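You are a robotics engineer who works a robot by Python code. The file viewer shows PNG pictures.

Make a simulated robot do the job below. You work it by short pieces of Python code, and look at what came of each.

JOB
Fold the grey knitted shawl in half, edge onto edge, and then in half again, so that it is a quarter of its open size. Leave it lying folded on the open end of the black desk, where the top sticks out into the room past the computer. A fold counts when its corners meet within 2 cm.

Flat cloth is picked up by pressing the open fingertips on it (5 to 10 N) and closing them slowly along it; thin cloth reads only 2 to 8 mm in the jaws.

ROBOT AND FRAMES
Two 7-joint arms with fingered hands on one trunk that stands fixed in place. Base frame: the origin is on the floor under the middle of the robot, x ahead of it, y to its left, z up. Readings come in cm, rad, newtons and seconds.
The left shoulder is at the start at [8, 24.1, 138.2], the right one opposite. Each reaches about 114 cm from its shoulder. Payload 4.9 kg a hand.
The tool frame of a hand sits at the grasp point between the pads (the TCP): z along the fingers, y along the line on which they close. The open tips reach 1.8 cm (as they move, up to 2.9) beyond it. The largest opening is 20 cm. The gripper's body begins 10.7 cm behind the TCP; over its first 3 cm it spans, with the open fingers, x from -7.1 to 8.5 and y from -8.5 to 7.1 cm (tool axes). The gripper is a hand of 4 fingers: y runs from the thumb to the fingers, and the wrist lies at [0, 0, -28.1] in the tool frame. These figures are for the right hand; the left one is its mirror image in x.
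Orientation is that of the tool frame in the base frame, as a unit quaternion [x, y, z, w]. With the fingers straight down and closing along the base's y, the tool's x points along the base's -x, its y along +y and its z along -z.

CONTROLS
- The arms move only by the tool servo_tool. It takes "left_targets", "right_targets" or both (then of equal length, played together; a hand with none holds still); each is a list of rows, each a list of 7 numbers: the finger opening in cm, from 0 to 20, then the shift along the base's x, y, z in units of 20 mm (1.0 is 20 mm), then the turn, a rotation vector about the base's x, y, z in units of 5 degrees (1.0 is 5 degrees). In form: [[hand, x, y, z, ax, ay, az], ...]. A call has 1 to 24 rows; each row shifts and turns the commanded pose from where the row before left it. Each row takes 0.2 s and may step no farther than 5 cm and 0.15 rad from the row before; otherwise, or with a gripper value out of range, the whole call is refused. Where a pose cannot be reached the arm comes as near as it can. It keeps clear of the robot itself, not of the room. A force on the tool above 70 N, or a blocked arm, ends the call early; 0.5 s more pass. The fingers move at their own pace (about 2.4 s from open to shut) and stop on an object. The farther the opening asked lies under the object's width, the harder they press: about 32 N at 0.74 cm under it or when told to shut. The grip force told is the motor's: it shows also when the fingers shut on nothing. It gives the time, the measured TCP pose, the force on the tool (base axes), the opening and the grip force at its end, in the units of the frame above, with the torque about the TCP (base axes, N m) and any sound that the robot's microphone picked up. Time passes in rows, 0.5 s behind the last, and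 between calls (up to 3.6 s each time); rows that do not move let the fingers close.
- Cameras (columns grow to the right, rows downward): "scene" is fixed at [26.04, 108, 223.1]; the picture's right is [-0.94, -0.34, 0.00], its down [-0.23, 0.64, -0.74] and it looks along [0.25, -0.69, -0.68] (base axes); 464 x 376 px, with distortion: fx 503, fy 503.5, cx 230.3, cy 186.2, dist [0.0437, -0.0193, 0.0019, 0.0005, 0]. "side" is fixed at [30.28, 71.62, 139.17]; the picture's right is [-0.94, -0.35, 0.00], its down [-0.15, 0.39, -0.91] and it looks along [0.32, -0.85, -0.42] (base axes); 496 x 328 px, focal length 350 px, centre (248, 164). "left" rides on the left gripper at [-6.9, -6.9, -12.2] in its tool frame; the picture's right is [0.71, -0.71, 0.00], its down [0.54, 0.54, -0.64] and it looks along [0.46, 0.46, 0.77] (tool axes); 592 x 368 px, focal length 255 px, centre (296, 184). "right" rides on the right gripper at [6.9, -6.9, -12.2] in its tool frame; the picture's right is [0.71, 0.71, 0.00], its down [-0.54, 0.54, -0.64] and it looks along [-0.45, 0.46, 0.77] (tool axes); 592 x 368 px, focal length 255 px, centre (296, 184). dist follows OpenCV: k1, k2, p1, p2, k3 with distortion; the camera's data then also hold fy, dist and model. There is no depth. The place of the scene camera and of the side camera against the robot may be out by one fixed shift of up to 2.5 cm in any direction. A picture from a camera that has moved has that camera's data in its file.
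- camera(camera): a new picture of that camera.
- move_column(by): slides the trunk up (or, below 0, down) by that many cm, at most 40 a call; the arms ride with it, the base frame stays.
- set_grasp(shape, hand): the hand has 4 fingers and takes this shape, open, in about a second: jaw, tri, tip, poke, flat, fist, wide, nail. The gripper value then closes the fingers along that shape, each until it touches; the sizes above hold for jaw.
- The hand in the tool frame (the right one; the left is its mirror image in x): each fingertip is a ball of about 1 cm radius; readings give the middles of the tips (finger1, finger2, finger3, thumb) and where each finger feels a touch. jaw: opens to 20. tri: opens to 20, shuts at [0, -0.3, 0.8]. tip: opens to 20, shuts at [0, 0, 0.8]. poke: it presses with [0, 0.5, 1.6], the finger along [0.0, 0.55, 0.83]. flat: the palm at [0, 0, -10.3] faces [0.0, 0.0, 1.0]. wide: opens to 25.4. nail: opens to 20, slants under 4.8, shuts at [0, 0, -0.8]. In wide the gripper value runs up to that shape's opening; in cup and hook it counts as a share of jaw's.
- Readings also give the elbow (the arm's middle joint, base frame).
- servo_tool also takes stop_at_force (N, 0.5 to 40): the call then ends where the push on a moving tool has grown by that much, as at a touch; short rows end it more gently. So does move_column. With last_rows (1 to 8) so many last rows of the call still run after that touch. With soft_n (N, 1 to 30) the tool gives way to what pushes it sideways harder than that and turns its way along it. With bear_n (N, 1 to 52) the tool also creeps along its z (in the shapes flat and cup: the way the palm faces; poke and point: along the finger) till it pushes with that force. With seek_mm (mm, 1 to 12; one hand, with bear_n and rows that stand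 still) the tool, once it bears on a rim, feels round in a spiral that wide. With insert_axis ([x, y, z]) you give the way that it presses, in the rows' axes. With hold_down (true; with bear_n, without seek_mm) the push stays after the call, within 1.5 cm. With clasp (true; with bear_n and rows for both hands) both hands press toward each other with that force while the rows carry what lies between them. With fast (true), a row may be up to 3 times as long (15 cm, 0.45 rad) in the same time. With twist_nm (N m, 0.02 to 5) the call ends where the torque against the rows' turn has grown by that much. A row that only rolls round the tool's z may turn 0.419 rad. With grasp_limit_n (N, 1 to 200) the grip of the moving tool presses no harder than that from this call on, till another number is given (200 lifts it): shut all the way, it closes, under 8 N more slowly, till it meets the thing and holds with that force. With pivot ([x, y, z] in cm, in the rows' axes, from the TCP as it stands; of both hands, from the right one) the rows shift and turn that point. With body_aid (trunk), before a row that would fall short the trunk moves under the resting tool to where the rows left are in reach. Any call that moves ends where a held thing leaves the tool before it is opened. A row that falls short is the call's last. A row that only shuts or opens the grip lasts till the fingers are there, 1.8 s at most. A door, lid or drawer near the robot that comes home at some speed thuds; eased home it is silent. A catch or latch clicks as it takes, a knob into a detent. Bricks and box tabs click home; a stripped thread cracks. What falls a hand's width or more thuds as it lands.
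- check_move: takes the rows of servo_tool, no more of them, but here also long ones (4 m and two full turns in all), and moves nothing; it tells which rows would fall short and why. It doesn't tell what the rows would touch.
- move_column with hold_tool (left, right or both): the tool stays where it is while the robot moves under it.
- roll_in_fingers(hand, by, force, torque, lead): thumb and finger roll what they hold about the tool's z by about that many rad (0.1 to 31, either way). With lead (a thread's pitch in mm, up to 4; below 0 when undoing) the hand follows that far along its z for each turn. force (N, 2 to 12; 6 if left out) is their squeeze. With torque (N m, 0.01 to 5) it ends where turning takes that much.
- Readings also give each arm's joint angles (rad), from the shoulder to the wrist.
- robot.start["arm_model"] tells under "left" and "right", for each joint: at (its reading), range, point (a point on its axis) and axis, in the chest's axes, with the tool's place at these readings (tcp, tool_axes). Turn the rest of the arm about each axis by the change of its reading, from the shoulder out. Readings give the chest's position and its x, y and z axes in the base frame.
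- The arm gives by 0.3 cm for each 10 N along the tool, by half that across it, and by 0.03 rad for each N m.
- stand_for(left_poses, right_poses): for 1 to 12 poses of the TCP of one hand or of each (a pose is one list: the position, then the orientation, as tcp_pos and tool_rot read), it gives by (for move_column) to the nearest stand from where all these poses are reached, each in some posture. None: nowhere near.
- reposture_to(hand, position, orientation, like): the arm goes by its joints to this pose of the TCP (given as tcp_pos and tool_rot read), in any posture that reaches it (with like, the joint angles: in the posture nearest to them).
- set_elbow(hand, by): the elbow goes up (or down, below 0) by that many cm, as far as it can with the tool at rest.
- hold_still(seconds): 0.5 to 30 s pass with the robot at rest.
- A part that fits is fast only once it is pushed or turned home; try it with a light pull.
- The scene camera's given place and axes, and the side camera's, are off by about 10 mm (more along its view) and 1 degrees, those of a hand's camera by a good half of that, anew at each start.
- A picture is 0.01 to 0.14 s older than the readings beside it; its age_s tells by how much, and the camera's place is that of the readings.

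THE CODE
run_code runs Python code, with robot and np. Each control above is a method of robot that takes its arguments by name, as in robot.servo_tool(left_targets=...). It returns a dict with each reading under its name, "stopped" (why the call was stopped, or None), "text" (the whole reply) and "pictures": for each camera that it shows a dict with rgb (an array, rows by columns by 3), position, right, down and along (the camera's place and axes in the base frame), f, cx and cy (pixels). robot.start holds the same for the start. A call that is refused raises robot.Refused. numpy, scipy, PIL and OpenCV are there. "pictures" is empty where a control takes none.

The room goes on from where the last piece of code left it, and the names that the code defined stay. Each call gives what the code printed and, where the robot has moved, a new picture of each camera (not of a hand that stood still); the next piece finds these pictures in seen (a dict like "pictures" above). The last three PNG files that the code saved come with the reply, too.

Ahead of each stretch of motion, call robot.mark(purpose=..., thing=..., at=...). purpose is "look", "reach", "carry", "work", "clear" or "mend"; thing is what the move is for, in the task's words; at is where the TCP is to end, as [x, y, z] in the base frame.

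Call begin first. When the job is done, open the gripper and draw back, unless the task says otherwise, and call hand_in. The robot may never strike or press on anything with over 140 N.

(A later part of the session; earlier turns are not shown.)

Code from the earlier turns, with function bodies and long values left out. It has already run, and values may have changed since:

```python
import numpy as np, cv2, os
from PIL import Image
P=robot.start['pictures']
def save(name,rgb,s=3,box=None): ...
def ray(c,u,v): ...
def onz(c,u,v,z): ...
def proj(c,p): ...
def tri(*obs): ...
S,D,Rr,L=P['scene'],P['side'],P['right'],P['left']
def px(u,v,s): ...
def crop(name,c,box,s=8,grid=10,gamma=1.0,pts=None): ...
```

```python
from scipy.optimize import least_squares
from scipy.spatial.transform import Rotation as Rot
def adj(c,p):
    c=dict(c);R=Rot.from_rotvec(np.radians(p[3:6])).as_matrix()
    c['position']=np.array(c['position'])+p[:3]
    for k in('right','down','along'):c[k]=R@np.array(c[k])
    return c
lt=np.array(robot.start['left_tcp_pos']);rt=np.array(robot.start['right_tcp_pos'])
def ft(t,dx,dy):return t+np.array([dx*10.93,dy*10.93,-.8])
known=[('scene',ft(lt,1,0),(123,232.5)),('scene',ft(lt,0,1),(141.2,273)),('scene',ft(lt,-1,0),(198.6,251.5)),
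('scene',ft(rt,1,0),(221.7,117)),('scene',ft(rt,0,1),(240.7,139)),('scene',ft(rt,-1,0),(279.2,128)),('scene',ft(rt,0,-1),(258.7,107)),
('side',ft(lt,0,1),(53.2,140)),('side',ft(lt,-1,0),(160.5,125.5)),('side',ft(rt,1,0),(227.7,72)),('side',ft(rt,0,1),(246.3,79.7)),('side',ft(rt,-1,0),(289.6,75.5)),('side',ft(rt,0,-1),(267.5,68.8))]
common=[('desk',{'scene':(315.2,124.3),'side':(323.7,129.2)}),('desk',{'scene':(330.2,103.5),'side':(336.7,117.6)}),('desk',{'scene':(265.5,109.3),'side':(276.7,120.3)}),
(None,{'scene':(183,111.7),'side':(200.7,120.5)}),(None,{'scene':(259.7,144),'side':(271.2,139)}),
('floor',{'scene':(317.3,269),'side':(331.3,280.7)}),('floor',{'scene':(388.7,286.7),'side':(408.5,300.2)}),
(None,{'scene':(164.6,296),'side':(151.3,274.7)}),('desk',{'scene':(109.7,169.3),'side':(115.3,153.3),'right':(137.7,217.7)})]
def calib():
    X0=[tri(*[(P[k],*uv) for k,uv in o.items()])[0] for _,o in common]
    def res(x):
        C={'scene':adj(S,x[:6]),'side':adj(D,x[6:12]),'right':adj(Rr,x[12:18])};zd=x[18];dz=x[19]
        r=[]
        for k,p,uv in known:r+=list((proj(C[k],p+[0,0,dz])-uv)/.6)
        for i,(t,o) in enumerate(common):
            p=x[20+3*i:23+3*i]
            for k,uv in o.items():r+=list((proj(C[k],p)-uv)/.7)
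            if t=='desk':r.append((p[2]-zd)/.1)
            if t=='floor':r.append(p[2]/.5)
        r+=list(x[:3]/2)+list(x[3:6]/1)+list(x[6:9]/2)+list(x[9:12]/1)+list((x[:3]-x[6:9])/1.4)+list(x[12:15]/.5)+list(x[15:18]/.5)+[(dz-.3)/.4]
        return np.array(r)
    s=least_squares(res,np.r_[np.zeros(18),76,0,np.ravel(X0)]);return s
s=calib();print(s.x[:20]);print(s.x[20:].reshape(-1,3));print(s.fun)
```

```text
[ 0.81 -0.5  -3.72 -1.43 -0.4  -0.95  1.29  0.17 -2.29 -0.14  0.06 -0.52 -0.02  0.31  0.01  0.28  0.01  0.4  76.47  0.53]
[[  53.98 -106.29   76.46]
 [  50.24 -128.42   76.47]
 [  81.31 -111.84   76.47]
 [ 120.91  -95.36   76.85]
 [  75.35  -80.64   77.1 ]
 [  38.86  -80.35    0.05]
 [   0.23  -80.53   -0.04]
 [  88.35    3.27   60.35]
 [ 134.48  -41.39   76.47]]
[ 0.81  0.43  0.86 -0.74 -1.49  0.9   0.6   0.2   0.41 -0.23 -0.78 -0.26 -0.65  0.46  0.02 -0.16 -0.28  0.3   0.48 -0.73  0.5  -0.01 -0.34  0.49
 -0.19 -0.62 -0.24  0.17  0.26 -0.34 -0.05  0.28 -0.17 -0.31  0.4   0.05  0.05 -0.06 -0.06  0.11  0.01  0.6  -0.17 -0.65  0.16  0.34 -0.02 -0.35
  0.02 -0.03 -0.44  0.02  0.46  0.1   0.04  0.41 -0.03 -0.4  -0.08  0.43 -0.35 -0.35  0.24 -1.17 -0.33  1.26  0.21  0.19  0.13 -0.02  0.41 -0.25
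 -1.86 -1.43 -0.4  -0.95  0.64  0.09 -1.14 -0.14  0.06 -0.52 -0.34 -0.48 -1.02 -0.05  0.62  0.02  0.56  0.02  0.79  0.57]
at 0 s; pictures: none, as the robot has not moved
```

```python
CAL={'scene':s.x[:6].copy(),'side':s.x[6:12].copy()}
S2=adj(S,CAL['scene']);D2=adj(D,CAL['side']);R2=adj(Rr,s.x[12:18]);ZD=76.4
print('desk',[onz(D2,u,v,ZD) for u,v in [(448,170.5),(433.3,126),(343,116.5),(300,150.5),(350,157.3),(288,141),(296,136)]])
print('left tip',tri((S2,110.5,219),(D2,87.5,169.5),(R2,297,282)))
print('right tip',tri((S2,223.5,216.5),(D2,224,170),(R2,400.7,178)))
print('right tip2',tri((S2,222,206.5),(D2,224.3,163),(R2,366.5,166)))
print('dark spot',tri((S2,197,209),(D2,193,156),(R2,361.7,236.2)))
print('dark spot2',tri((S2,193,203.5),(D2,187,150),(R2,348,227)))
print('back right corner',tri((S2,212,278),(D2,211,259)))
print('back mid',tri((S2,193,287),(D2,188,266.5)))
print('back left corner',tri((S2,146,287),(D2,133,266)))
for uv in [(332.5,105.5),(309,135),(298,155),(291,184),(338,110),(353,156)]:
    print(uv,[onz(R2,*uv,z) for z in(55,60,65,70)])
def topview(c,z,xr,yr,res=.2):
    xs=np.arange(xr[1],xr[0],-res);ys=np.arange(yr[1],yr[0],-res)
    X,Y=np.meshgrid(xs,ys,indexing='ij')
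    uv=proj(c,np.stack([X.ravel(),Y.ravel(),np.full(X.size,z)],1)).astype(np.float32)
    im=cv2.remap(np.ascontiguousarray(c['rgb']),uv[:,0].reshape(X.shape),uv[:,1].reshape(X.shape),cv2.INTER_CUBIC)
    for x in range(int(np.ceil(xr[0]/10))*10,int(xr[1])+1,10):
        r=int((xr[1]-x)/res);cv2.putText(im,str(x),(2,r+4),0,.45,(255,255,0),1)
        for y in range(int(np.ceil(yr[0]/10))*10,int(yr[1])+1,10):
            cv2.circle(im,(int((yr[1]-y)/res),r),2,(0,255,0),-1)
    for y in range(int(np.ceil(yr[0]/10))*10,int(yr[1])+1,10):
        cv2.putText(im,str(y),(int((yr[1]-y)/res)-15,14),0,.45,(255,255,0),1)
    return im
Image.fromarray(np.hstack([topview(S2,ZD,(-20,140),(-150,-40)),topview(D2,ZD,(-20,140),(-150,-40))])).save('a.png')
```

```text
desk [array([ -0.22, -73.04,  76.4 ]), array([  -0.73, -132.02,   76.4 ]), array([  47.03, -132.74,   76.4 ]), array([ 59.42, -72.98,  76.4 ]), array([ 37.57, -72.96,  76.4 ]), array([ 67.4, -82.7,  76.4]), array([ 65.36, -90.85,  76.4 ])]
left tip (array([109. ,  -0.9,  91. ]), [0.2, 0.37, 0.27])
right tip (array([ 70.1, -14.4,  91.5]), [0.59, 0.5, 0.93])
right tip2 (array([ 72.8, -20.4,  90.6]), [0.35, 0.27, 0.61])
dark spot (array([ 79.9, -11.7,  95.9]), [0.6, 0.63, 1.19])
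dark spot2 (array([ 82.2, -14.2,  95.5]), [0.38, 0.75, 0.45])
back right corner (array([ 74.7, -11.2,  59.2]), [0.2, 0.2])
back mid (array([79.8, -4.4, 59.9]), [0.08, 0.08])
back left corner (array([97.9,  0.2, 58.3]), [0.25, 0.25])
(332.5, 105.5) [array([ 76.12, -18.97,  55.  ]), array([ 75.18, -21.03,  60.  ]), array([ 74.24, -23.08,  65.  ]), array([ 73.3 , -25.13,  70.  ])]
(309, 135) [array([ 87.72, -16.64,  55.  ]), array([ 85.97, -18.86,  60.  ]), array([ 84.23, -21.07,  65.  ]), array([ 82.49, -23.29,  70.  ])]
(298, 155) [array([ 95.55, -13.65,  55.  ]), array([ 93.27, -16.07,  60.  ]), array([ 90.99, -18.49,  65.  ]), array([ 88.71, -20.91,  70.  ])]
(291, 184) [array([106.39,  -6.27,  55.  ]), array([103.36,  -9.2 ,  60.  ]), array([100.33, -12.13,  65.  ]), array([ 97.3 , -15.06,  70.  ])]
(338, 110) [array([ 75.84, -16.73,  55.  ]), array([ 74.92, -18.94,  60.  ]), array([ 74.  , -21.15,  65.  ]), array([ 73.07, -23.35,  70.  ])]
(353, 156) [array([82.52, -0.16, 55.  ]), array([81.14, -3.51, 60.  ]), array([79.75, -6.86, 65.  ]), array([ 78.37, -10.21,  70.  ])]
at 0 s; pictures: a.png
```

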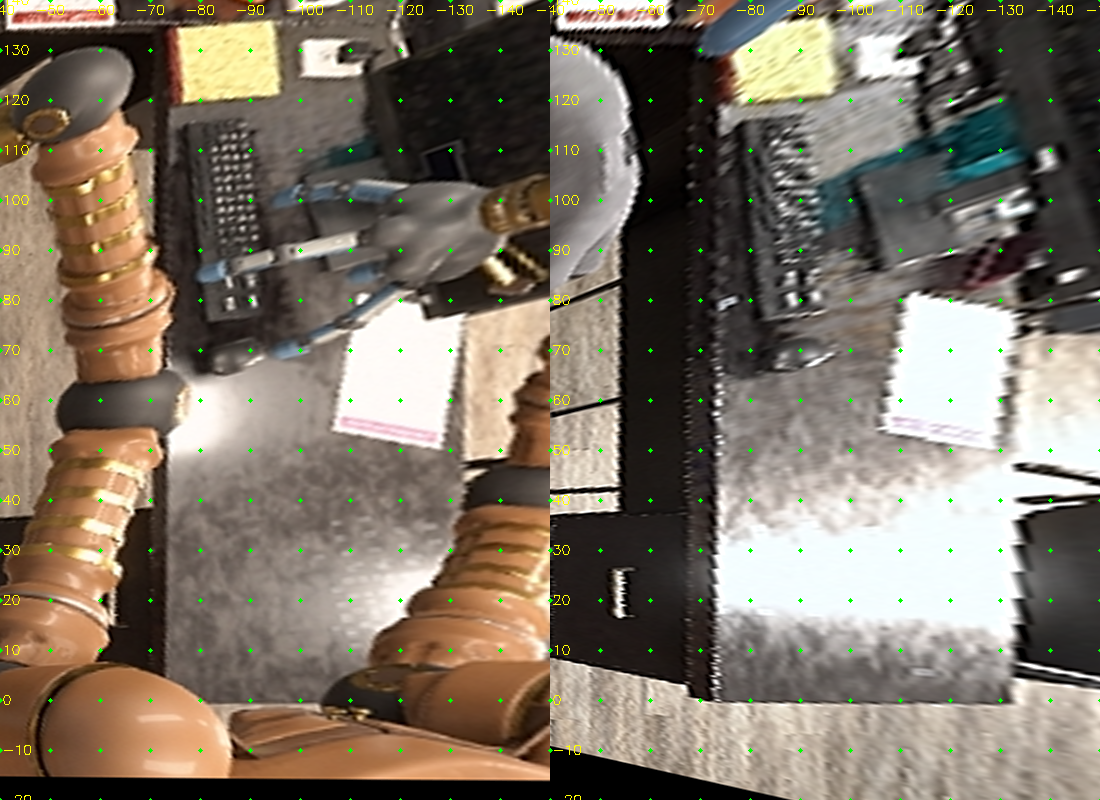

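```python
import time
def frame(z,y):
    z=np.array(z,float);z/=np.linalg.norm(z);y=np.array(y,float);y=y-z*(y@z);y/=np.linalg.norm(y)
    return Rot.from_matrix(np.stack([np.cross(y,z),y,z],1))
def dirv(az,tilt):
    a,t=np.radians([az,tilt]);return np.array([np.cos(a)*np.sin(t),np.sin(a)*np.sin(t),-np.cos(t)])
def pose(p,R):return [float(v) for v in p]+[float(v) for v in R.as_quat()]
t0=time.time()
r=robot.stand_for(left_poses=[pose((40,-75,80),frame(dirv(-75,70),(0,0,1)))]);print(r,time.time()-t0)
t0=time.time()
r=robot.stand_for(left_poses=[pose((15,-75,80),frame(dirv(-110,70),(0,0,1)))]);print(r,time.time()-t0)
t0=time.time()
r=robot.check_move(left_targets=[[10,17,-13,-12,0,-12,0]]);print(r,time.time()-t0)
```

```text
{'stopped': None, 'text': 'by: -30.0', 'by': -30.0, 'pictures': {}} 0.1654672622680664
{'stopped': None, 'text': 'by: -30.0', 'by': -30.0, 'pictures': {}} 0.14374566078186035
{'stopped': None, 'text': 'every row is in reach\nleft fingertips at the last pose, as now bent (base frame): [[114.4, 0.2, 104.2], [108.9, 11.2, 94.7], [103.4, 0.2, 85.2], [108.9, -10.8, 94.7]]', 'every row is in reach': '', 'left fingertips at the last pose, as now bent (base frame)': [[114.4, 0.2, 104.2], [108.9, 11.2, 94.7], [103.4, 0.2, 85.2], [108.9, -10.8, 94.7]], 'pictures': {}} 0.15042352676391602
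at 0 s; pictures: scene, side
```

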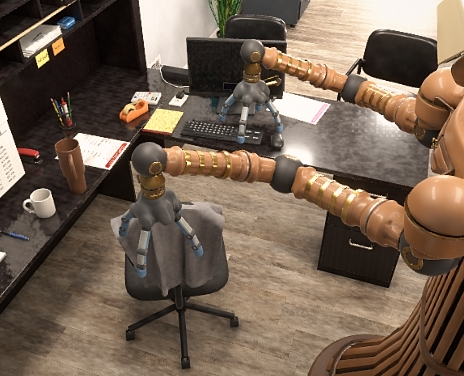

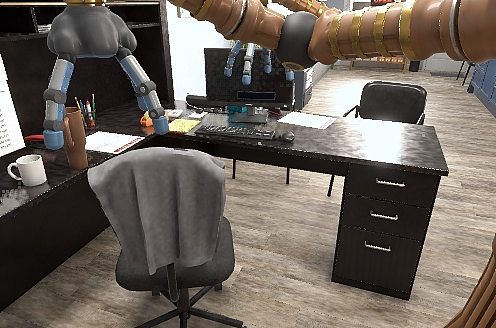

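```python
def reach(hand,p,R):
    r=robot.stand_for(**{hand+'_poses':[pose(p,R)]});return r.get('by')
for z in (78,116):
  for x in (0,10,20,30,40,50,60):
    out=[]
    for y in (-70,-75,-80,-85,-90):
        az0=np.degrees(np.arctan2(y-24,x-8));best='--'
        for tilt in (30,45,60,75,90):
            ok=None
            for da in (0,-20,-40):
                b=reach('left',(x,y,z),frame(dirv(az0+da,tilt),(0,0,1)))
                if b is not None: ok=(tilt,da,b);break
            if ok: best=ok;break
        out.append(best)
        if best=='--':break
    print(z,x,out)
```

```text
78 0 [(30, 0, -30.0), (45, 0, -30.0), (60, 0, -40.0), '--']
78 10 [(30, 0, -30.0), (45, 0, -30.0), (60, 0, -40.0), '--']
78 20 [(45, 0, -20.0), (45, 0, -30.0), (60, 0, -40.0), '--']
78 30 [(45, 0, -20.0), (60, 0, -20.0), (90, 0, -40.0), '--']
78 40 [(60, 0, -20.0), (75, 0, -30.0), '--']
78 50 [(60, 0, -30.0), '--']
78 60 [(75, 0, -40.0), '--']
116 0 [(30, 0, 10.0), (45, 0, 10.0), (60, 0, 0.0), (90, 0, -20.0), '--']
116 10 [(30, 0, 10.0), (45, 0, 0.0), (60, 0, 0.0), (90, 0, -20.0), '--']
116 20 [(30, 0, 10.0), (45, 0, 10.0), (60, 0, 0.0), '--']
116 30 [(45, 0, 20.0), (45, 0, -10.0), (75, 0, -20.0), '--']
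116 40 [(60, 0, 10.0), (75, 0, -30.0), (75, 0, -20.0), '--']
116 50 [(60, 0, 10.0), (75, 0, -30.0), '--']
116 60 [(75, 0, 0.0), '--']
at 0 s; pictures: scene, side
```

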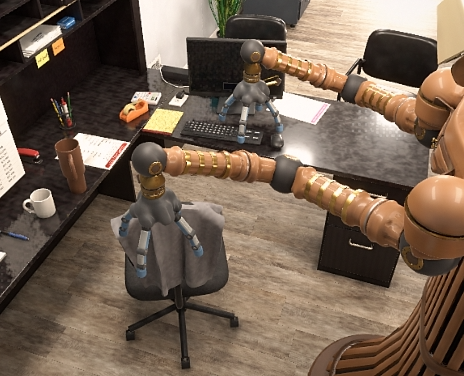

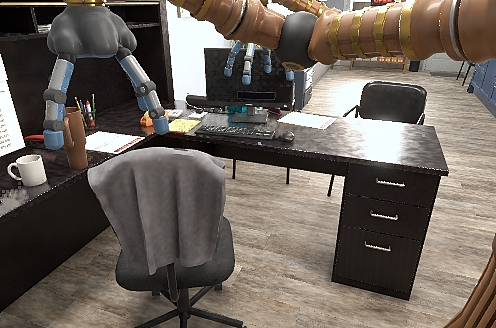

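```python
ST=dict(robot.start)
def cur(h): return np.array(ST[h+'_tcp_pos'],float),Rot.from_quat(ST[h+'_tool_rot'])
def rows_to(p0,R0,wps):
    rows=[]
    for g,p,R in wps:
        p=np.array(p,float)
        rows.append([float(g)]+list((p-p0)/2)+list(np.degrees((R*R0.inv()).as_rotvec())/5));p0,R0=p,R
    return [[float(v) for v in r] for r in rows]
pl,Rl=cur('left');pr,Rr_=cur('right')
def yaw(a):return Rot.from_euler('z',a,degrees=True)
def tiltR(az,tilt):
    a=np.radians(az);return Rot.from_rotvec(np.radians(tilt)*np.array([np.sin(a),-np.cos(a),0]))
DOWN=Rot.from_quat([0,1,0,0])
for x,y in [(50,-70),(40,-75),(30,-75),(20,-75),(10,-75),(0,-75)]:
    az=np.degrees(np.arctan2(y-24,x-8))
    Lw=[(5,(75,-20,119),tiltR(-40,40)*yaw(-40)*DOWN),(5,(55,-60,119),tiltR(-60,60)*yaw(-60)*DOWN),(5,(x,y,118),tiltR(az-10,65)*yaw(az)*DOWN)]
    Rw=[(5,(40,-90,118),tiltR(-60,20)*yaw(-40)*DOWN),(5,(10,-110,118),tiltR(-90,45)*yaw(-70)*DOWN),(5,(0,-110,118),tiltR(-90,45)*yaw(-70)*DOWN)]
    r=robot.check_move(left_targets=rows_to(pl,Rl,Lw),right_targets=rows_to(pr,Rr_,Rw));print(x,y,r['text'].split('left fingertips')[0])
```

```text
50 -70 every row is in reach

40 -75 every row is in reach

30 -75 every row is in reach

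20 -75 left hand would fall short: row 3 (row 3: the arm would meet the other arm; short by 2.3 cm and 0.035 rad; the last pose is in reach with the trunk moved by 10.0 cm; with body_aid the robot looks for a place from which the rows are in reach)

10 -75 left hand would fall short: row 3 (row 3: the arm would meet the other arm; short by 13.1 cm and 0.175 rad; the last pose is in reach with the trunk moved by 5.0 cm; with body_aid the robot looks for a place from which the rows are in reach)

0 -75 left hand would fall short: row 3 (row 3: the arm would meet the other arm; short by 23.7 cm and 0.297 rad; another posture of the arm reaches the last pose; with body_aid the robot looks for a place from which the rows are in reach)
at 0 s; pictures: scene, side
```

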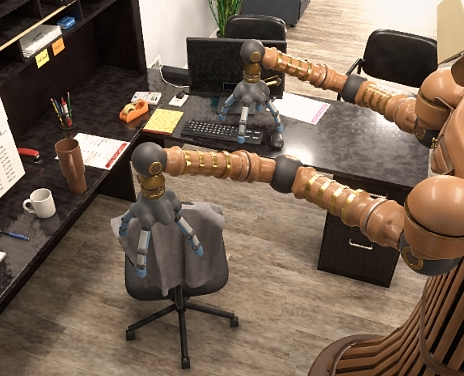

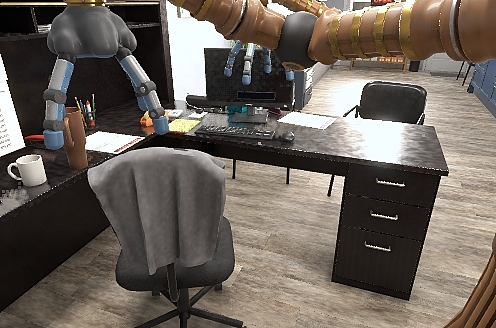

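```python
AM=robot.start['arm_model']
def fk(h,q):
    m=AM[h];R=np.eye(3);t=np.zeros(3);pts=[]
    for i in range(7):
        p=np.array(m['point'][i]);a=np.array(m['axis'][i]);a=a/np.linalg.norm(a)
        pts.append(R@p+t)
        Ri=Rot.from_rotvec(a*(q[i]-m['at'][i])).as_matrix()
        t=t+R@(p-Ri@p);R=R@Ri
    return R@np.array(m['tcp'])+t,R@np.array(m['tool_axes']).T,np.array(pts)
for h in('left','right'):
    q=np.array(AM[h]['at'])
    for e in (0.035,0.2,0.4,0.6,0.8,1.0):
        q[3]=e;p,R,pts=fk(h,q);print(h,e,np.linalg.norm(pts[5]-pts[1]).round(1),end=' | ')
    print()
def tool(az,tilt,roll):
    # fingers lean by tilt toward azimuth az; roll = yaw of the hand before leaning
    return tiltR(az,tilt)*yaw(roll)*DOWN
def testL(x,y,dz,rx,ry,tilt=None,rollL=-45,rollR=-45,da=0,verbose=False):
    z=138.2+dz;az=np.degrees(np.arctan2(y-24,x-8))
    if tilt is None: tilt=np.degrees(np.arctan2(np.hypot(x-8,y-24),-dz))-8
    azr=np.degrees(np.arctan2(ry+24,rx-8))
    Lw=[(5,(80,-20,z),tool(-30,50,rollL/2)),(5,(55,-60,z),tool(-60,60,rollL)),(5,(x+10,y+5,z),tool(az+5,tilt,rollL)),(5,(x,y,z),tool(az+da,tilt,rollL))]
    Rw=[(5,(50,-80,z),tool(-50,30,rollR/2)),(5,(30,-100,z),tool(-70,45,rollR)),(5,(rx+5,ry+3,z),tool(azr+20,55,rollR)),(5,(rx,ry,z),tool(azr+20,55,rollR))]
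    r=robot.check_move(left_targets=rows_to(pl,Rl,Lw),right_targets=rows_to(pr,Rr_,Rw))
    t=r['text'].split('left fingertips')[0].strip()
    if verbose: return t
    if t.startswith('every'):return 'ok'
    import re
    m=re.findall(r'(left|right) hand would fall short.*?\(row (\d+): (.*?); short by ([\d.]+) cm',t)
    return '/'.join(a[0]+b+('A' if 'other arm' in c else 'B' if 'body' in c or 'trunk' in c or 'itself' in c else 'R')+d for a,b,c,d in m) or t
for dz in (-40,-30,-20,0,20):
    print('dz',dz)
    for y in (-75,-78,-81):
        print(y,[(x,testL(x,y,dz,x-3,y-38)) for x in (20,24,28,32,40,44,48,52)])
```

```text
left 0.035 86.1 | left 0.2 86.4 | left 0.4 85.9 | left 0.6 84.6 | left 0.8 82.4 | left 1.0 79.5 | 
right 0.035 86.1 | right 0.2 86.4 | right 0.4 85.9 | right 0.6 84.6 | right 0.8 82.4 | right 1.0 79.5 | 
dz -40
-75 [(20, 'l3A10.3'), (24, 'l3B2.4'), (28, 'l4A6.1'), (32, 'l4A0.8'), (40, 'ok'), (44, 'ok'), (48, 'ok'), (52, 'l3R1.2')]
-78 [(20, 'l4B10.8'), (24, 'l4A9.7'), (28, 'l4A3.1'), (32, 'ok'), (40, 'ok'), (44, 'l4R8.3'), (48, 'l3R2.1'), (52, 'l3R4.0')]
-81 [(20, 'l4A9.7'), (24, 'l4A5.8'), (28, 'ok'), (32, 'l4R2.1'), (40, 'l3R1.7'), (44, 'l3R3.4'), (48, 'l3R4.9'), (52, 'l3R6.6')]
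dz -30
-75 [(20, 'l3B13.5'), (24, 'l3B8.1'), (28, 'l3B0.6'), (32, 'l4A2.4'), (40, 'ok'), (44, 'ok'), (48, 'ok'), (52, 'ok')]
-78 [(20, 'l3B11.4'), (24, 'l4B9.5'), (28, 'l4A6.1'), (32, 'l4A2.3'), (40, 'ok'), (44, 'ok'), (48, 'ok'), (52, 'l3R0.8')]
-81 [(20, 'l4A10.5'), (24, 'l4A8.2'), (28, 'l4A4.5'), (32, 'ok'), (40, 'ok'), (44, 'l4R3.8'), (48, 'l3R1.6'), (52, 'l3R3.5')]
dz -20
-75 [(20, 'l4A6.7'), (24, 'l4A3.2'), (28, 'l4A0.8'), (32, 'ok'), (40, 'ok'), (44, 'ok'), (48, 'ok'), (52, 'ok')]
-78 [(20, 'l4A6.4'), (24, 'l4A5.7'), (28, 'l4A4.8'), (32, 'ok'), (40, 'ok'), (44, 'ok'), (48, 'ok'), (52, 'ok')]
-81 [(20, 'l4A9.3'), (24, 'l4A9.6'), (28, 'l4A2.5'), (32, 'ok'), (40, 'ok'), (44, 'ok'), (48, 'ok'), (52, 'l3R1.1')]
dz 0
-75 [(20, 'l4A9.8'), (24, 'l4A6.4'), (28, 'l4A8.7'), (32, 'l4A0.9'), (40, 'ok'), (44, 'ok'), (48, 'ok'), (52, 'ok')]
-78 [(20, 'l3A1.1'), (24, 'l4A9.7'), (28, 'l4A6.2'), (32, 'ok'), (40, 'ok'), (44, 'ok'), (48, 'ok'), (52, 'ok')]
-81 [(20, 'l4A10.1'), (24, 'l4A10.0'), (28, 'l4A3.5'), (32, 'ok'), (40, 'l4A11.3'), (44, 'l4A2.5'), (48, 'ok'), (52, 'ok')]
dz 20
-75 [(20, 'ok'), (24, 'ok'), (28, 'ok'), (32, 'ok'), (40, 'ok'), (44, 'ok'), (48, 'ok'), (52, 'ok')]
-78 [(20, 'l4A6.2'), (24, 'l4A7.2'), (28, 'l4A10.0'), (32, 'l4A4.9'), (40, 'l4A3.6'), (44, 'ok'), (48, 'ok'), (52, 'l2A19.9/r4R2.0')]
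-81 [(20, 'l4A11.1'), (24, 'l4A9.9'), (28, 'l4A10.0'), (32, 'l4A7.2/r4A1.1'), (40, 'ok'), (44, 'r4R1.5'), (48, 'r3R0.6'), (52, 'l3R1.3/r3R3.0')]
at 0 s; pictures: scene, side
```

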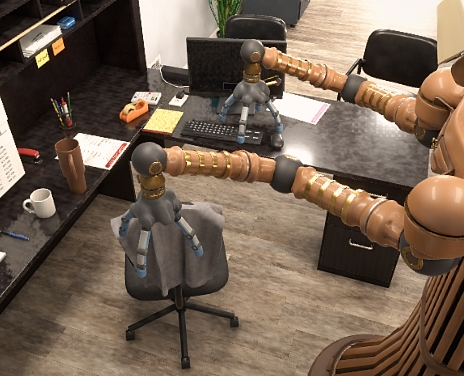

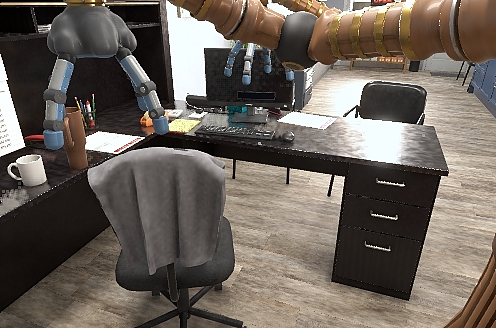

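```python
from scipy.spatial.transform import Slerp
from scipy.interpolate import CubicSpline, PchipInterpolator
from scipy.spatial.transform import RotationSpline
def upd(r):
    for k,v in r.items():
        if k not in('pictures','text'):ST[k]=v
    return r
def brief(r):
    print('stopped:',r.get('stopped'),'t',r.get('t'))
    for h in('left','right'):
        if h+'_tcp_pos' in r: print(h,r[h+'_tcp_pos'],'F',r[h+'_ft_force'],'w',r[h+'_gripper_width'],'grip',r[h+'_finger_force'],'q',r.get(h+'_joint angles'),'elb',r.get(h+'_elbow'))
    ex=[l for l in r['text'].split('\n') if not any(l.startswith(h+'_'+k) for h in('left','right') for k in('tcp_pos','tool_rot','ft_force','wrist_torque','gripper_width','finger_force','shape','fingertips','joint','elbow')) and not l.startswith(('t:','chest axes'))]
    print(' | '.join(ex))
def sample(h,wps,s,start=None):
    p0,R0=start if start else cur(h);g0=ST[h+'_gripper_width'] if start is None or len(start)<3 else start[2]
    g0=GR[h]
    Ps=np.array([p0]+[np.array(w[1],float) for w in wps]);Rs=Rot.concatenate([R0]+[w[2] for w in wps]);G=[g0]+[w[0] for w in wps]
    t=np.linspace(0,1,len(Ps))
    if len(Ps)>2:
        p=PchipInterpolator(t,Ps)(s);R=RotationSpline(t,Rs)(s) if False else Slerp(t,Rs)(s)
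    else:
        p=Ps[0]+np.outer(s,Ps[1]-Ps[0]);R=Slerp(t,Rs)(s)
    g=np.interp(s,t,G)
    return p0,R0,[(g[i],p[i],R[i]) for i in range(len(s))]
GR={'left':20.,'right':20.}
def ease(n):
    v=np.minimum(1,np.minimum(np.arange(1,n+1),np.arange(n,0,-1))/3.);return np.clip(np.cumsum(v)/v.sum(),0,1)
def plan(left=None,right=None,step=4.0,rot=.14,nmin=2):
    for n in range(nmin,200):
        out={};ok=True
        for h,w in(('left',left),('right',right)):
            if w is None:continue
            p0,R0,pts=sample(h,w,ease(n));rows=rows_to(p0,R0,pts);a=np.array(rows)
            if np.linalg.norm(a[:,1:4],axis=1).max()*2>step or np.radians(np.linalg.norm(a[:,4:],axis=1).max()*5)>rot:ok=False;break
            out[h+'_targets']=rows
        if ok:return out
def chk(pl_):
    n=len(next(iter(pl_.values())))
    if n>24:
        k=int(np.ceil(n/24));q={}
        for key,rows in pl_.items():
            q[key]=[]
            for i in range(0,n,k):
                ch=np.array(rows[i:i+k]);R=Rot.identity()
                for c in ch:R=Rot.from_rotvec(np.radians(c[4:]*5))*R
                q[key].append([float(v) for v in np.r_[ch[-1,0],ch[:,1:4].sum(0),np.degrees(R.as_rotvec())/5]])
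        pl_=q
    return n,robot.check_move(**pl_)['text']
def go(pl_,**kw):
    n=len(next(iter(pl_.values())));k=int(np.ceil(n/24));m=int(np.ceil(n/k))
    for i in range(0,n,m):
        r=upd(robot.servo_tool(**{a:b[i:i+m] for a,b in pl_.items()},**kw))
        for a,b in pl_.items():GR[a.split('_')[0]]=b[min(i+m,n)-1][0]
        if r['stopped']:break
    brief(r);return r
AZ=20
p1=plan(left=[(14,(65,-19,107),tool(AZ,15,-115))],right=[(20,(52,-25,78),tool(AZ,45,-25))])
print(chk(p1))
```

```text
(17, 'every row is in reach\nleft fingertips at the last pose, as now bent (base frame): [[60.6, -28.6, 104.3], [74.8, -23.5, 108.3], [69.5, -8.9, 108.3], [55.3, -14.0, 104.3]]\nright fingertips at the last pose, as now bent (base frame): [[44.6, -19.2, 72.1], [54.8, -15.5, 83.0], [60.0, -30.0, 83.0], [49.8, -33.8, 72.1]]')
at 0 s; pictures: scene, side
```

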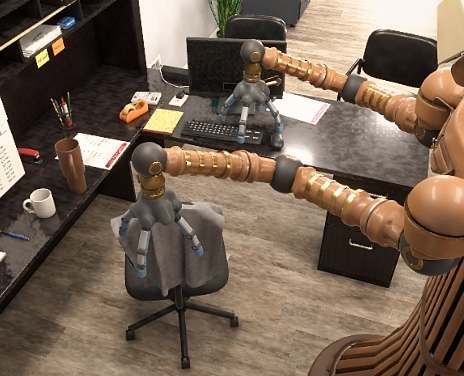

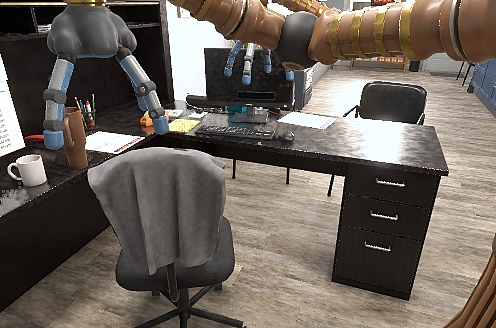

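```python
def ori(h,z,cam):
    z=np.array(z,float);z/=np.linalg.norm(z);c=np.array(cam,float);c=c-z*(c@z);c/=np.linalg.norm(c)
    s_=np.cross(z,c)
    if h=='right': x=(c+s_)/2**.5;y=(-c+s_)/2**.5
    else: x=(-c+s_)/2**.5;y=(-c-s_)/2**.5
    return Rot.from_matrix(np.stack([x,y,z],1))
def hv(a):return np.array([np.cos(np.radians(a)),np.sin(np.radians(a)),0])
UP=np.array([0,0,1.])
def rollz(R,a):return R*Rot.from_euler('z',a,degrees=True)
print((ori('right',(0,0,-1),(-1,-1,0))*DOWN.inv()).magnitude(),(ori('left',(0,0,-1),(1,-1,0))*DOWN.inv()).magnitude())
def short(t):
    import re
    t=t.split('left fingertips')[0].split('right fingertips')[0].strip()
    return re.sub(r'; with body_aid[^)]*','',t)
def chain(lr,rr,off=40,xm=32):
    # lr, rr: roll about the tool's z from 'camera on top at the desk'
    def Lo(az,t,r=0):return rollz(ori('left',dirv(az,t),UP),lr+r)
    def Ro(az,t,r=0):return rollz(ori('right',dirv(az,t),UP),rr+r)
    L0=rollz(ori('left',dirv(AZ,15),-hv(AZ)),lr);R0=rollz(ori('right',dirv(AZ,45),-hv(AZ)),rr)
    Lw=[(5,(70,0,112),Slerp([0,1],Rot.concatenate([DOWN,L0]))(.5)),(5,(65,-19,107),L0),(5,(71,-17,90),L0),(5,(58,-22,96),L0),(5,(58,-22,96),L0),
        (5,(66,-18,120),Slerp([0,1],Rot.concatenate([L0,Lo(-95,70)]))(.5)),(5,(68,-28,138),Lo(-90,70)),(5,(58,-58,135),Lo(-80,75)),(5,(52,-77,124+20),Lo(-72,85)),(5,(52,-77,124+off),Lo(-72,95)),
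        (5,(42,-76.5,112+off),Lo(-75,90)),(5,(xm,-76,100+off),Lo(-78,85)),(5,(42,-76.5,92+off),Lo(-75,80,-30)),(5,(52,-77,80+off),Lo(-70,76,-70))]
    Rw=[(5,(60,-33,96),tool(AZ,22,-12)),(5,(52,-25,78),tool(AZ,45,-25)),(5,(52,-25,78),tool(AZ,45,-25)),(5,(52,-25,70),R0),(5,(60,-21,65),R0),
        (5,(55,-40,92),Slerp([0,1],Rot.concatenate([R0,Ro(-80,45)]))(.5)),(5,(58,-65,138),Ro(-80,50)),(5,(52,-96,135),Ro(-80,55)),(5,(47,-115,124+20),Ro(-75,65)),(5,(47,-115,124+off),Ro(-75,75)),
        (5,(37,-114.5,112+off),Ro(-78,65)),(5,(xm-5,-114,100+off),Ro(-80,55)),(5,(37,-114.5,92+off),Ro(-80,55,-30)),(5,(47,-115,80+off),Ro(-80,55,-60))]
    r=robot.check_move(left_targets=rows_to(pl,Rl,Lw),right_targets=rows_to(pr,Rr_,Rw))
    return short(r['text']),(Ro(-90,55).apply([1,-1,0])),R0.apply([1,-1,0]),Ro(-90,55,-60).apply([1,-1,0])
for lr in (0,90):
    for rr in (0,90):
        print(lr,rr,chain(lr,rr))
```

```text
0.0 0.0
0 0 ('left hand would fall short: row 8, 9 (row 8: the arm would meet the other arm; short by 19.9 cm and 0.122 rad; the last pose is in reach with the trunk moved by 10.0 cm)\nright hand would fall short: row 9, 12, 13, 14 (row 9: the arm would meet the other arm; short by 16.3 cm and 0.157 rad; another posture of the arm reaches the last pose)', array([ 0.  , -0.81,  1.16]), array([-0.94, -0.34, -1.  ]), array([ 1.22, -0.41,  0.58]))
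0 90 ('left hand would fall short: row 8, 9 (row 8: the arm would meet the other arm; short by 20.1 cm and 0.122 rad; the last pose is in reach with the trunk moved by 10.0 cm)\nright hand would fall short: row 9 (row 9: the arm would meet the other arm; short by 16.3 cm and 0.157 rad; another posture of the arm reaches the last pose)', array([-1.41, -0.  ,  0.  ]), array([-0.48,  1.33,  0.  ]), array([-0.71, -0.7 ,  1.  ]))
90 0 ('left hand would fall short: row 2, 3, 4, 5, 6, 7, 8, 9, 10, 11, 12, 13, 14 (row 2: joint 7 at its end (1 is at the shoulder); short by 12.8 cm and 0.855 rad; the last pose is in reach with the trunk moved by 10.0 cm)\nright hand would fall short: row 11, 12, 13, 14 (row 11: the arm would meet the other arm; short by 3.7 cm and 0.052 rad; another posture of the arm reaches the last pose)', array([ 0.  , -0.81,  1.16]), array([-0.94, -0.34, -1.  ]), array([ 1.22, -0.41,  0.58]))
90 90 ('left hand would fall short: row 2, 3, 4, 5, 6, 7, 8, 9, 10, 11, 12, 13, 14 (row 2: joint 7 at its end (1 is at the shoulder); short by 12.8 cm and 0.855 rad; the last pose is in reach with the trunk moved by 10.0 cm)\nright hand would fall short: row 11 (row 11: the arm would meet the other arm; short by 14.6 cm and 0.175 rad; another posture of the arm reaches the last pose)', array([-1.41, -0.  ,  0.  ]), array([-0.48,  1.33,  0.  ]), array([-0.71, -0.7 ,  1.  ]))
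at 0 s; pictures: scene, side
```

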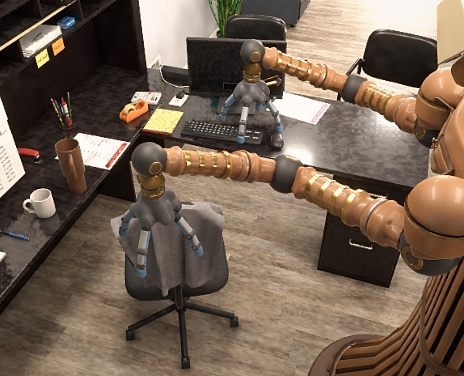

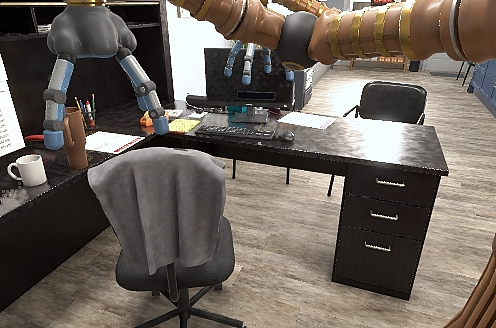

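```python
robot.mark(purpose='reach',thing='grey knitted shawl',at=[65,-19,107])
r=go(p1)
```

```text
stopped: None t 4.6
left [64.9, -18.76, 107.01] F [-0.2, 0.4, 0.1] w 13.91 grip 0.0 q [-1.443, 1.248, 1.29, 1.557, -1.311, -1.583, -0.473] elb [17.49, -17.9, 125.29]
right [51.77, -24.95, 78.11] F [0.0, 0.0, 0.5] w 19.97 grip 0.0 q [1.84, 0.904, -2.447, 2.162, 0.113, -0.714, -0.18] elb [1.52, -56.85, 107.8]
left joints allow a turn about the tool's z of: [2.618, -1.396] | right joints allow a turn about the tool's z of: [3.142, -3.665] | trunk travel left (down, up): [-40.0, 44.0] | chest position: [0.27, -0.51, 138.18]
at 5 s; pictures: scene, right, left, side
```

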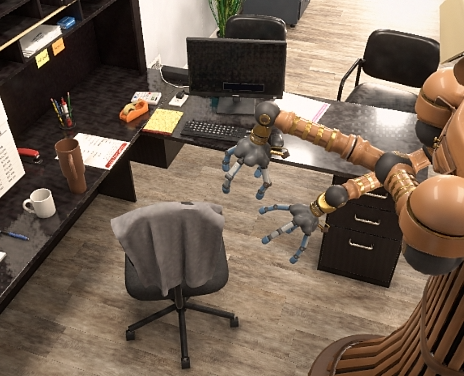

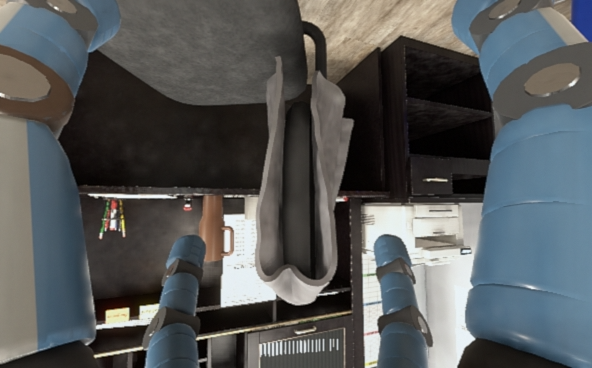

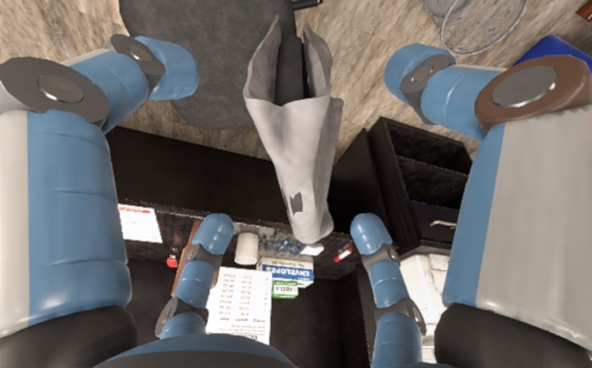

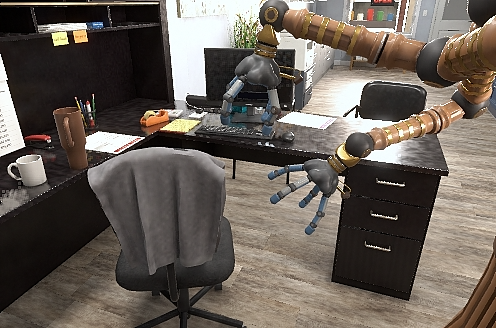

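```python
V1={k:dict(v) for k,v in seen.items()};ST1=dict(ST)
for k in('left','right'):print({a:b for a,b in V1[k].items() if a!='rgb'})
crop('a.png',V1['right'],(230,40,370,320),5,gamma=.7)
crop('b.png',V1['left'],(225,0,365,150),8,gamma=.8)
crop('c.png',V1['scene'],(100,120,340,310),6,gamma=.7)
```

```text
{'position': array([ 53.16, -22.94, 116.31]), 'right': array([-0.34,  0.94,  0.  ]), 'down': array([0.54, 0.19, 0.82]), 'along': array([ 0.77,  0.28, -0.57]), 'f': 254.8, 'cx': 296.0, 'cy': 184.0, 'age_s': 0.124}
{'position': array([ 37.25, -30.25,  79.89]), 'right': array([-0.34,  0.94,  0.  ]), 'down': array([0.09, 0.03, 1.  ]), 'along': array([ 0.94,  0.34, -0.09]), 'f': 254.8, 'cx': 296.0, 'cy': 184.0, 'age_s': 0.092}
at 5 s; pictures: a.png, b.png, c.png
```

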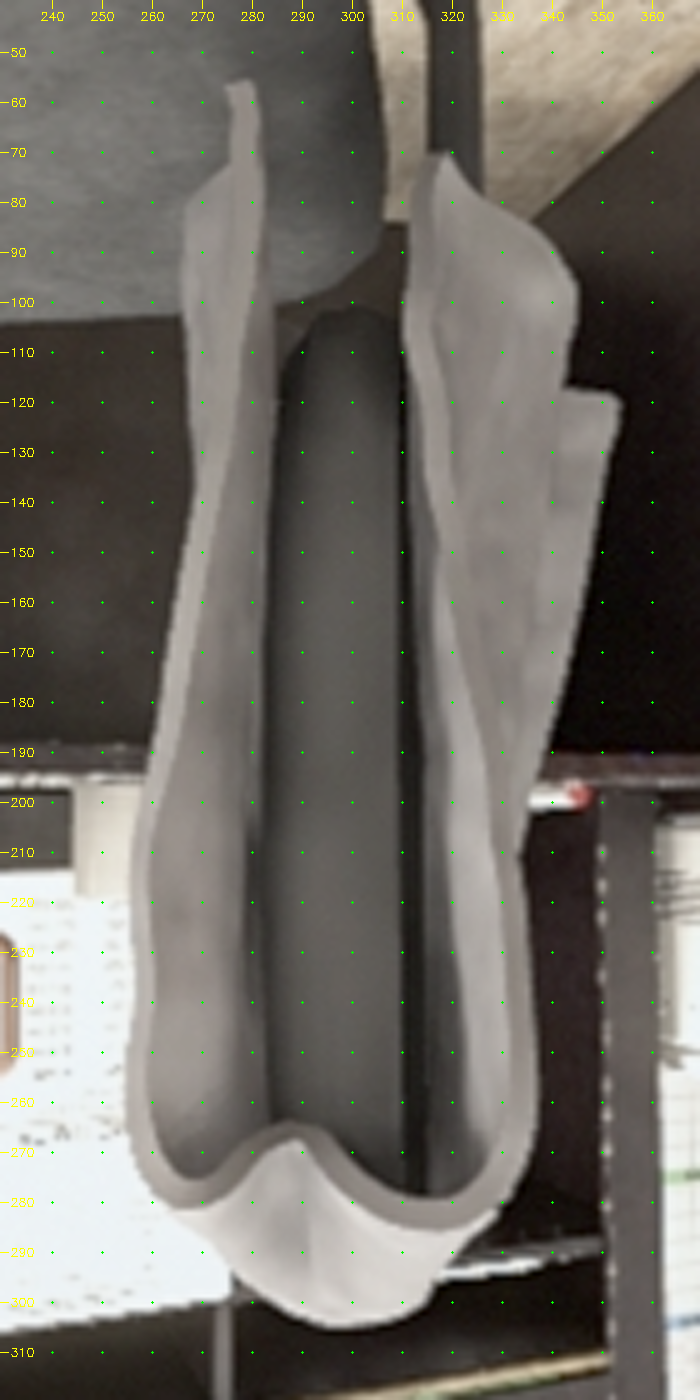

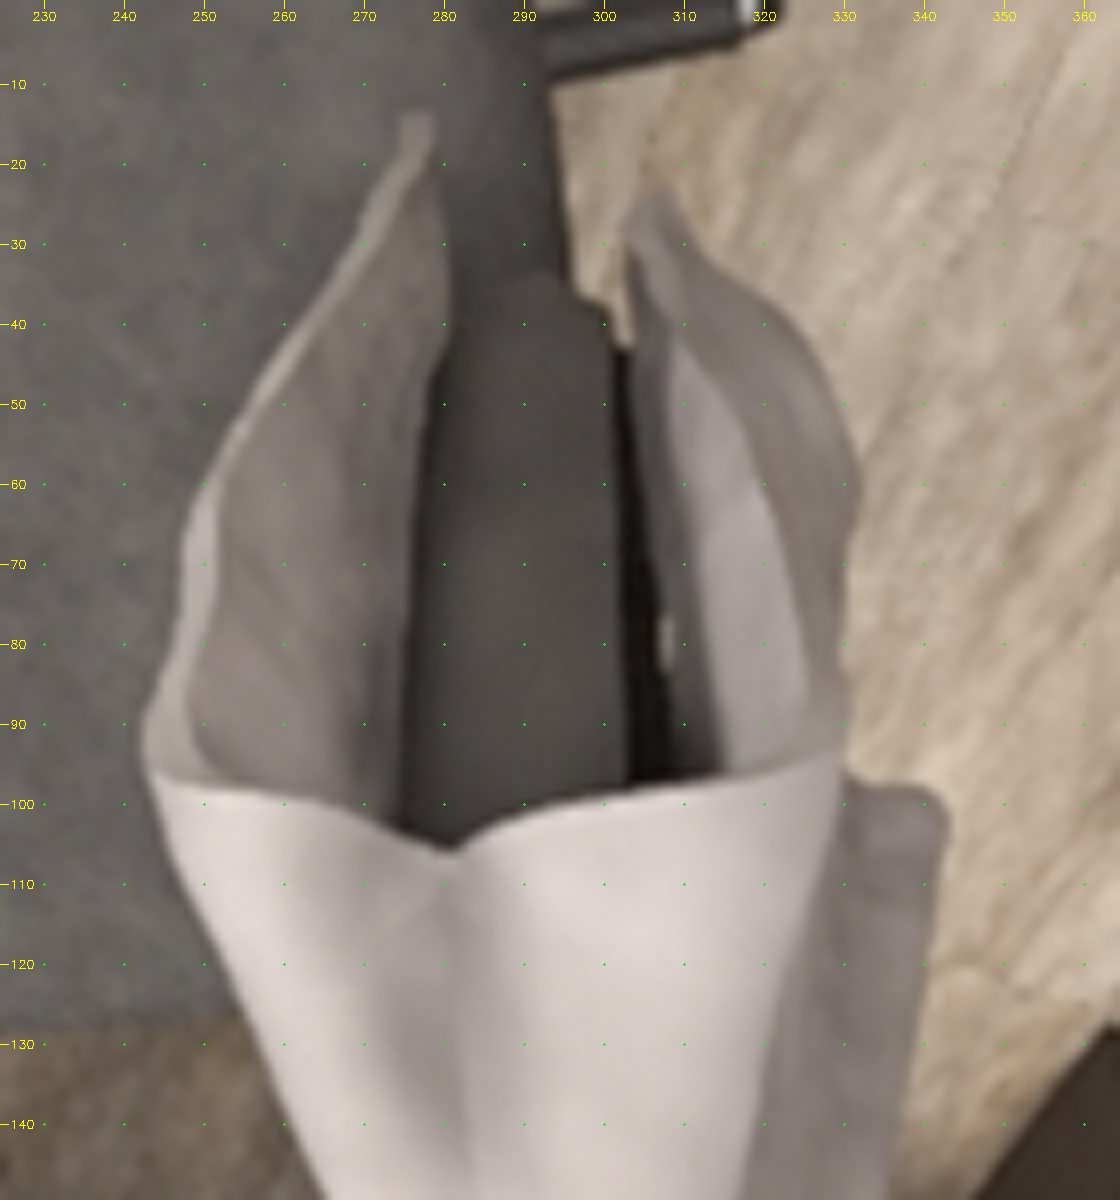

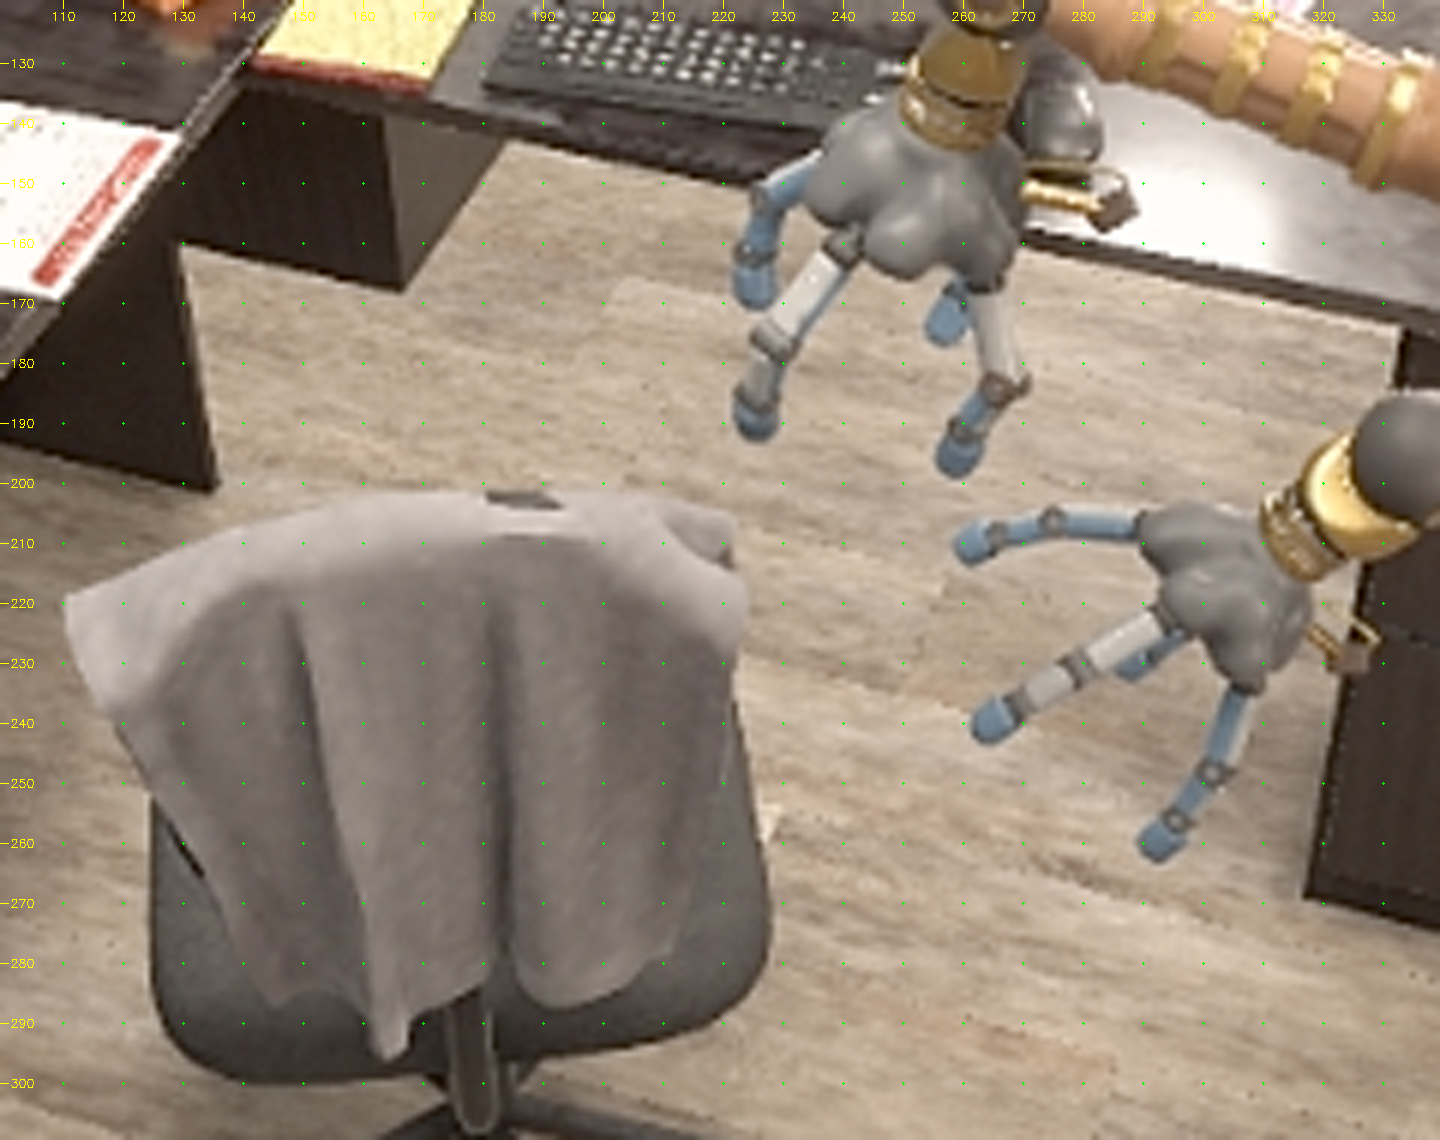

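```python
def C(k,V=None):
    c=(V or seen)[k];return adj(c,CAL[k]) if k in CAL else c
Rc,Lc=V1['right'],V1['left']
U=hv(AZ);N=hv(AZ+90);O=np.array([70.,-17.5,0])
def unz(p):p=np.array(p)-O;return np.array([p@U,p@N,p[2]])
def fromunz(u,n,z):return O+u*U+n*N+z*UP
for name,o in [('front corner',[(Rc,277.5,56),(Lc,276.5,13.5)]),('front corner+R0',[(Rc,277.5,56),(Lc,276.5,13.5),(Rr,334.5,107)]),('back corner',[(Rc,317,70.5),(Lc,306,23)]),('back corner+',[(Rc,317,70.5),(Lc,306,23),(S2,212,278),(D2,211,259)]),
   ('dip',[(Rc,288.5,267.5),(Lc,280.5,106)]),('dip+R0',[(Rc,288.5,267.5),(Lc,280.5,106),(Rr,368,173.5)]),('front top',[(Rc,267.5,281),(Lc,257,98.5)]),('back top',[(Rc,316,285.3),(Lc,311,98)]),
   ('front out',[(Rc,255,262),(Lc,242.3,92)]),('back out',[(Rc,337,259),(Lc,330.5,88)]),('rest btm',[(Rc,300,101),(Lc,291,34)])]:
    p,e=tri(*o);print(name,p,e,unz(p))
edge=np.array([(277.5,56),(279,70),(279,90),(277.5,105),(274,125),(270,145),(266,165),(263,185),(259.5,205),(258,225),(257,250),(257.5,265),(261,275),(267.5,278.5),(275,275),(282,268.5),(288,265.5),(294,269),(301,277),(309,281),(317,282),(326,279),(332,270),(334,255),(333.5,235),(331,210),(326,185),(320,160),(316,130),(313.5,100),(314,85),(316.5,70.5)])
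# depth by matching against the edge as the left camera sees it
fl=np.array([(276.5,13.5),(275.5,20),(271,27),(266,35),(260,44),(254,53),(250,62),(249,72),(247.5,82),(245.5,92),(247,96)])
bl=np.array([(306,23),(305.5,28),(308,35),(312,42),(318,52),(322,62),(325,72),(327,82),(328,90),(326,94)])
def dense(a,n=300):
    d=np.r_[0,np.cumsum(np.linalg.norm(np.diff(a,axis=0),axis=1))];s_=np.linspace(0,d[-1],n);return np.stack([np.interp(s_,d,a[:,i]) for i in range(a.shape[1])],1)
for i,(u,v) in enumerate(edge):
    if 11<i<22:continue
    o,d=ray(Rc,u,v);ts=np.arange(30,50,.1);pp=o+np.outer(ts,d);uv=proj(Lc,pp);cv=dense(fl if i<16 else bl)
    dd=np.linalg.norm(uv[:,None]-cv[None],axis=2).min(1);j=dd.argmin();print(i,unz(pp[j]),round(dd[j],1))
```

```text
front corner [ 77.2 -18.9  54.1] [0.23, 0.23] [ 6.29 -3.78 54.1 ]
front corner+R0 [ 76.6 -18.9  54.7] [0.33, 0.4, 0.32] [ 5.72 -3.57 54.7 ]
back corner [ 76.  -12.3  56.2] [0.01, 0.01] [ 7.42  2.83 56.2 ]
back corner+ [ 75.4 -12.7  57.2] [0.56, 0.32, 0.27, 0.51] [ 6.72  2.66 57.2 ]
dip [ 74.  -17.8  88.8] [0.29, 0.29] [ 3.66 -1.65 88.8 ]
dip+R0 [ 73.9 -17.9  88.7] [0.25, 0.39, 0.22] [ 3.53 -1.71 88.7 ]
front top [ 73.  -21.2  90.1] [0.38, 0.38] [ 1.55 -4.5  90.1 ]
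back top [ 70.3 -15.1  90.7] [0.26, 0.26] [ 1.1   2.15 90.7 ]
front out [ 74.4 -22.8  87.7] [0.23, 0.23] [ 2.32 -6.49 87.7 ]
back out [ 70.2 -12.   87.3] [0.04, 0.04] [ 2.07  5.1  87.3 ]
rest btm [ 76.7 -15.3  61.8] [0.09, 0.09] [ 7.05 -0.22 61.8 ]
0 [ 7.16 -4.03 53.61] 1.5
1 [ 6.74 -3.73 56.41] 0.1
2 [ 5.24 -3.61 60.69] 0.1
3 [ 4.61 -3.79 63.5 ] 0.1
4 [ 4.14 -4.3  66.96] 0.2
5 [ 3.88 -4.88 70.25] 0.0
6 [ 3.56 -5.43 73.45] 0.1
7 [ 2.99 -5.79 76.58] 0.1
8 [ 3.66 -6.38 79.57] 0.1
9 [ 5.32 -6.82 82.69] 0.1
10 [ 3.41 -6.64 86.23] 3.2
11 [ 2.06 -6.33 88.11] 4.5
22 [-1.39  3.8  87.98] 0.1
23 [ 0.8   4.4  86.49] 0.0
24 [ 1.68  4.5  83.86] 0.1
25 [ 2.02  4.24 80.32] 0.1
26 [ 2.17  3.58 76.67] 0.1
27 [ 2.36  2.75 72.91] 0.1
28 [ 3.27  2.27 68.06] 0.6
29 [ 5.8   2.1  62.17] 2.5
30 [ 7.23  2.31 58.86] 1.9
31 [ 8.32  2.85 55.63] 0.1
at 5 s; pictures: none, as the robot has not moved
```

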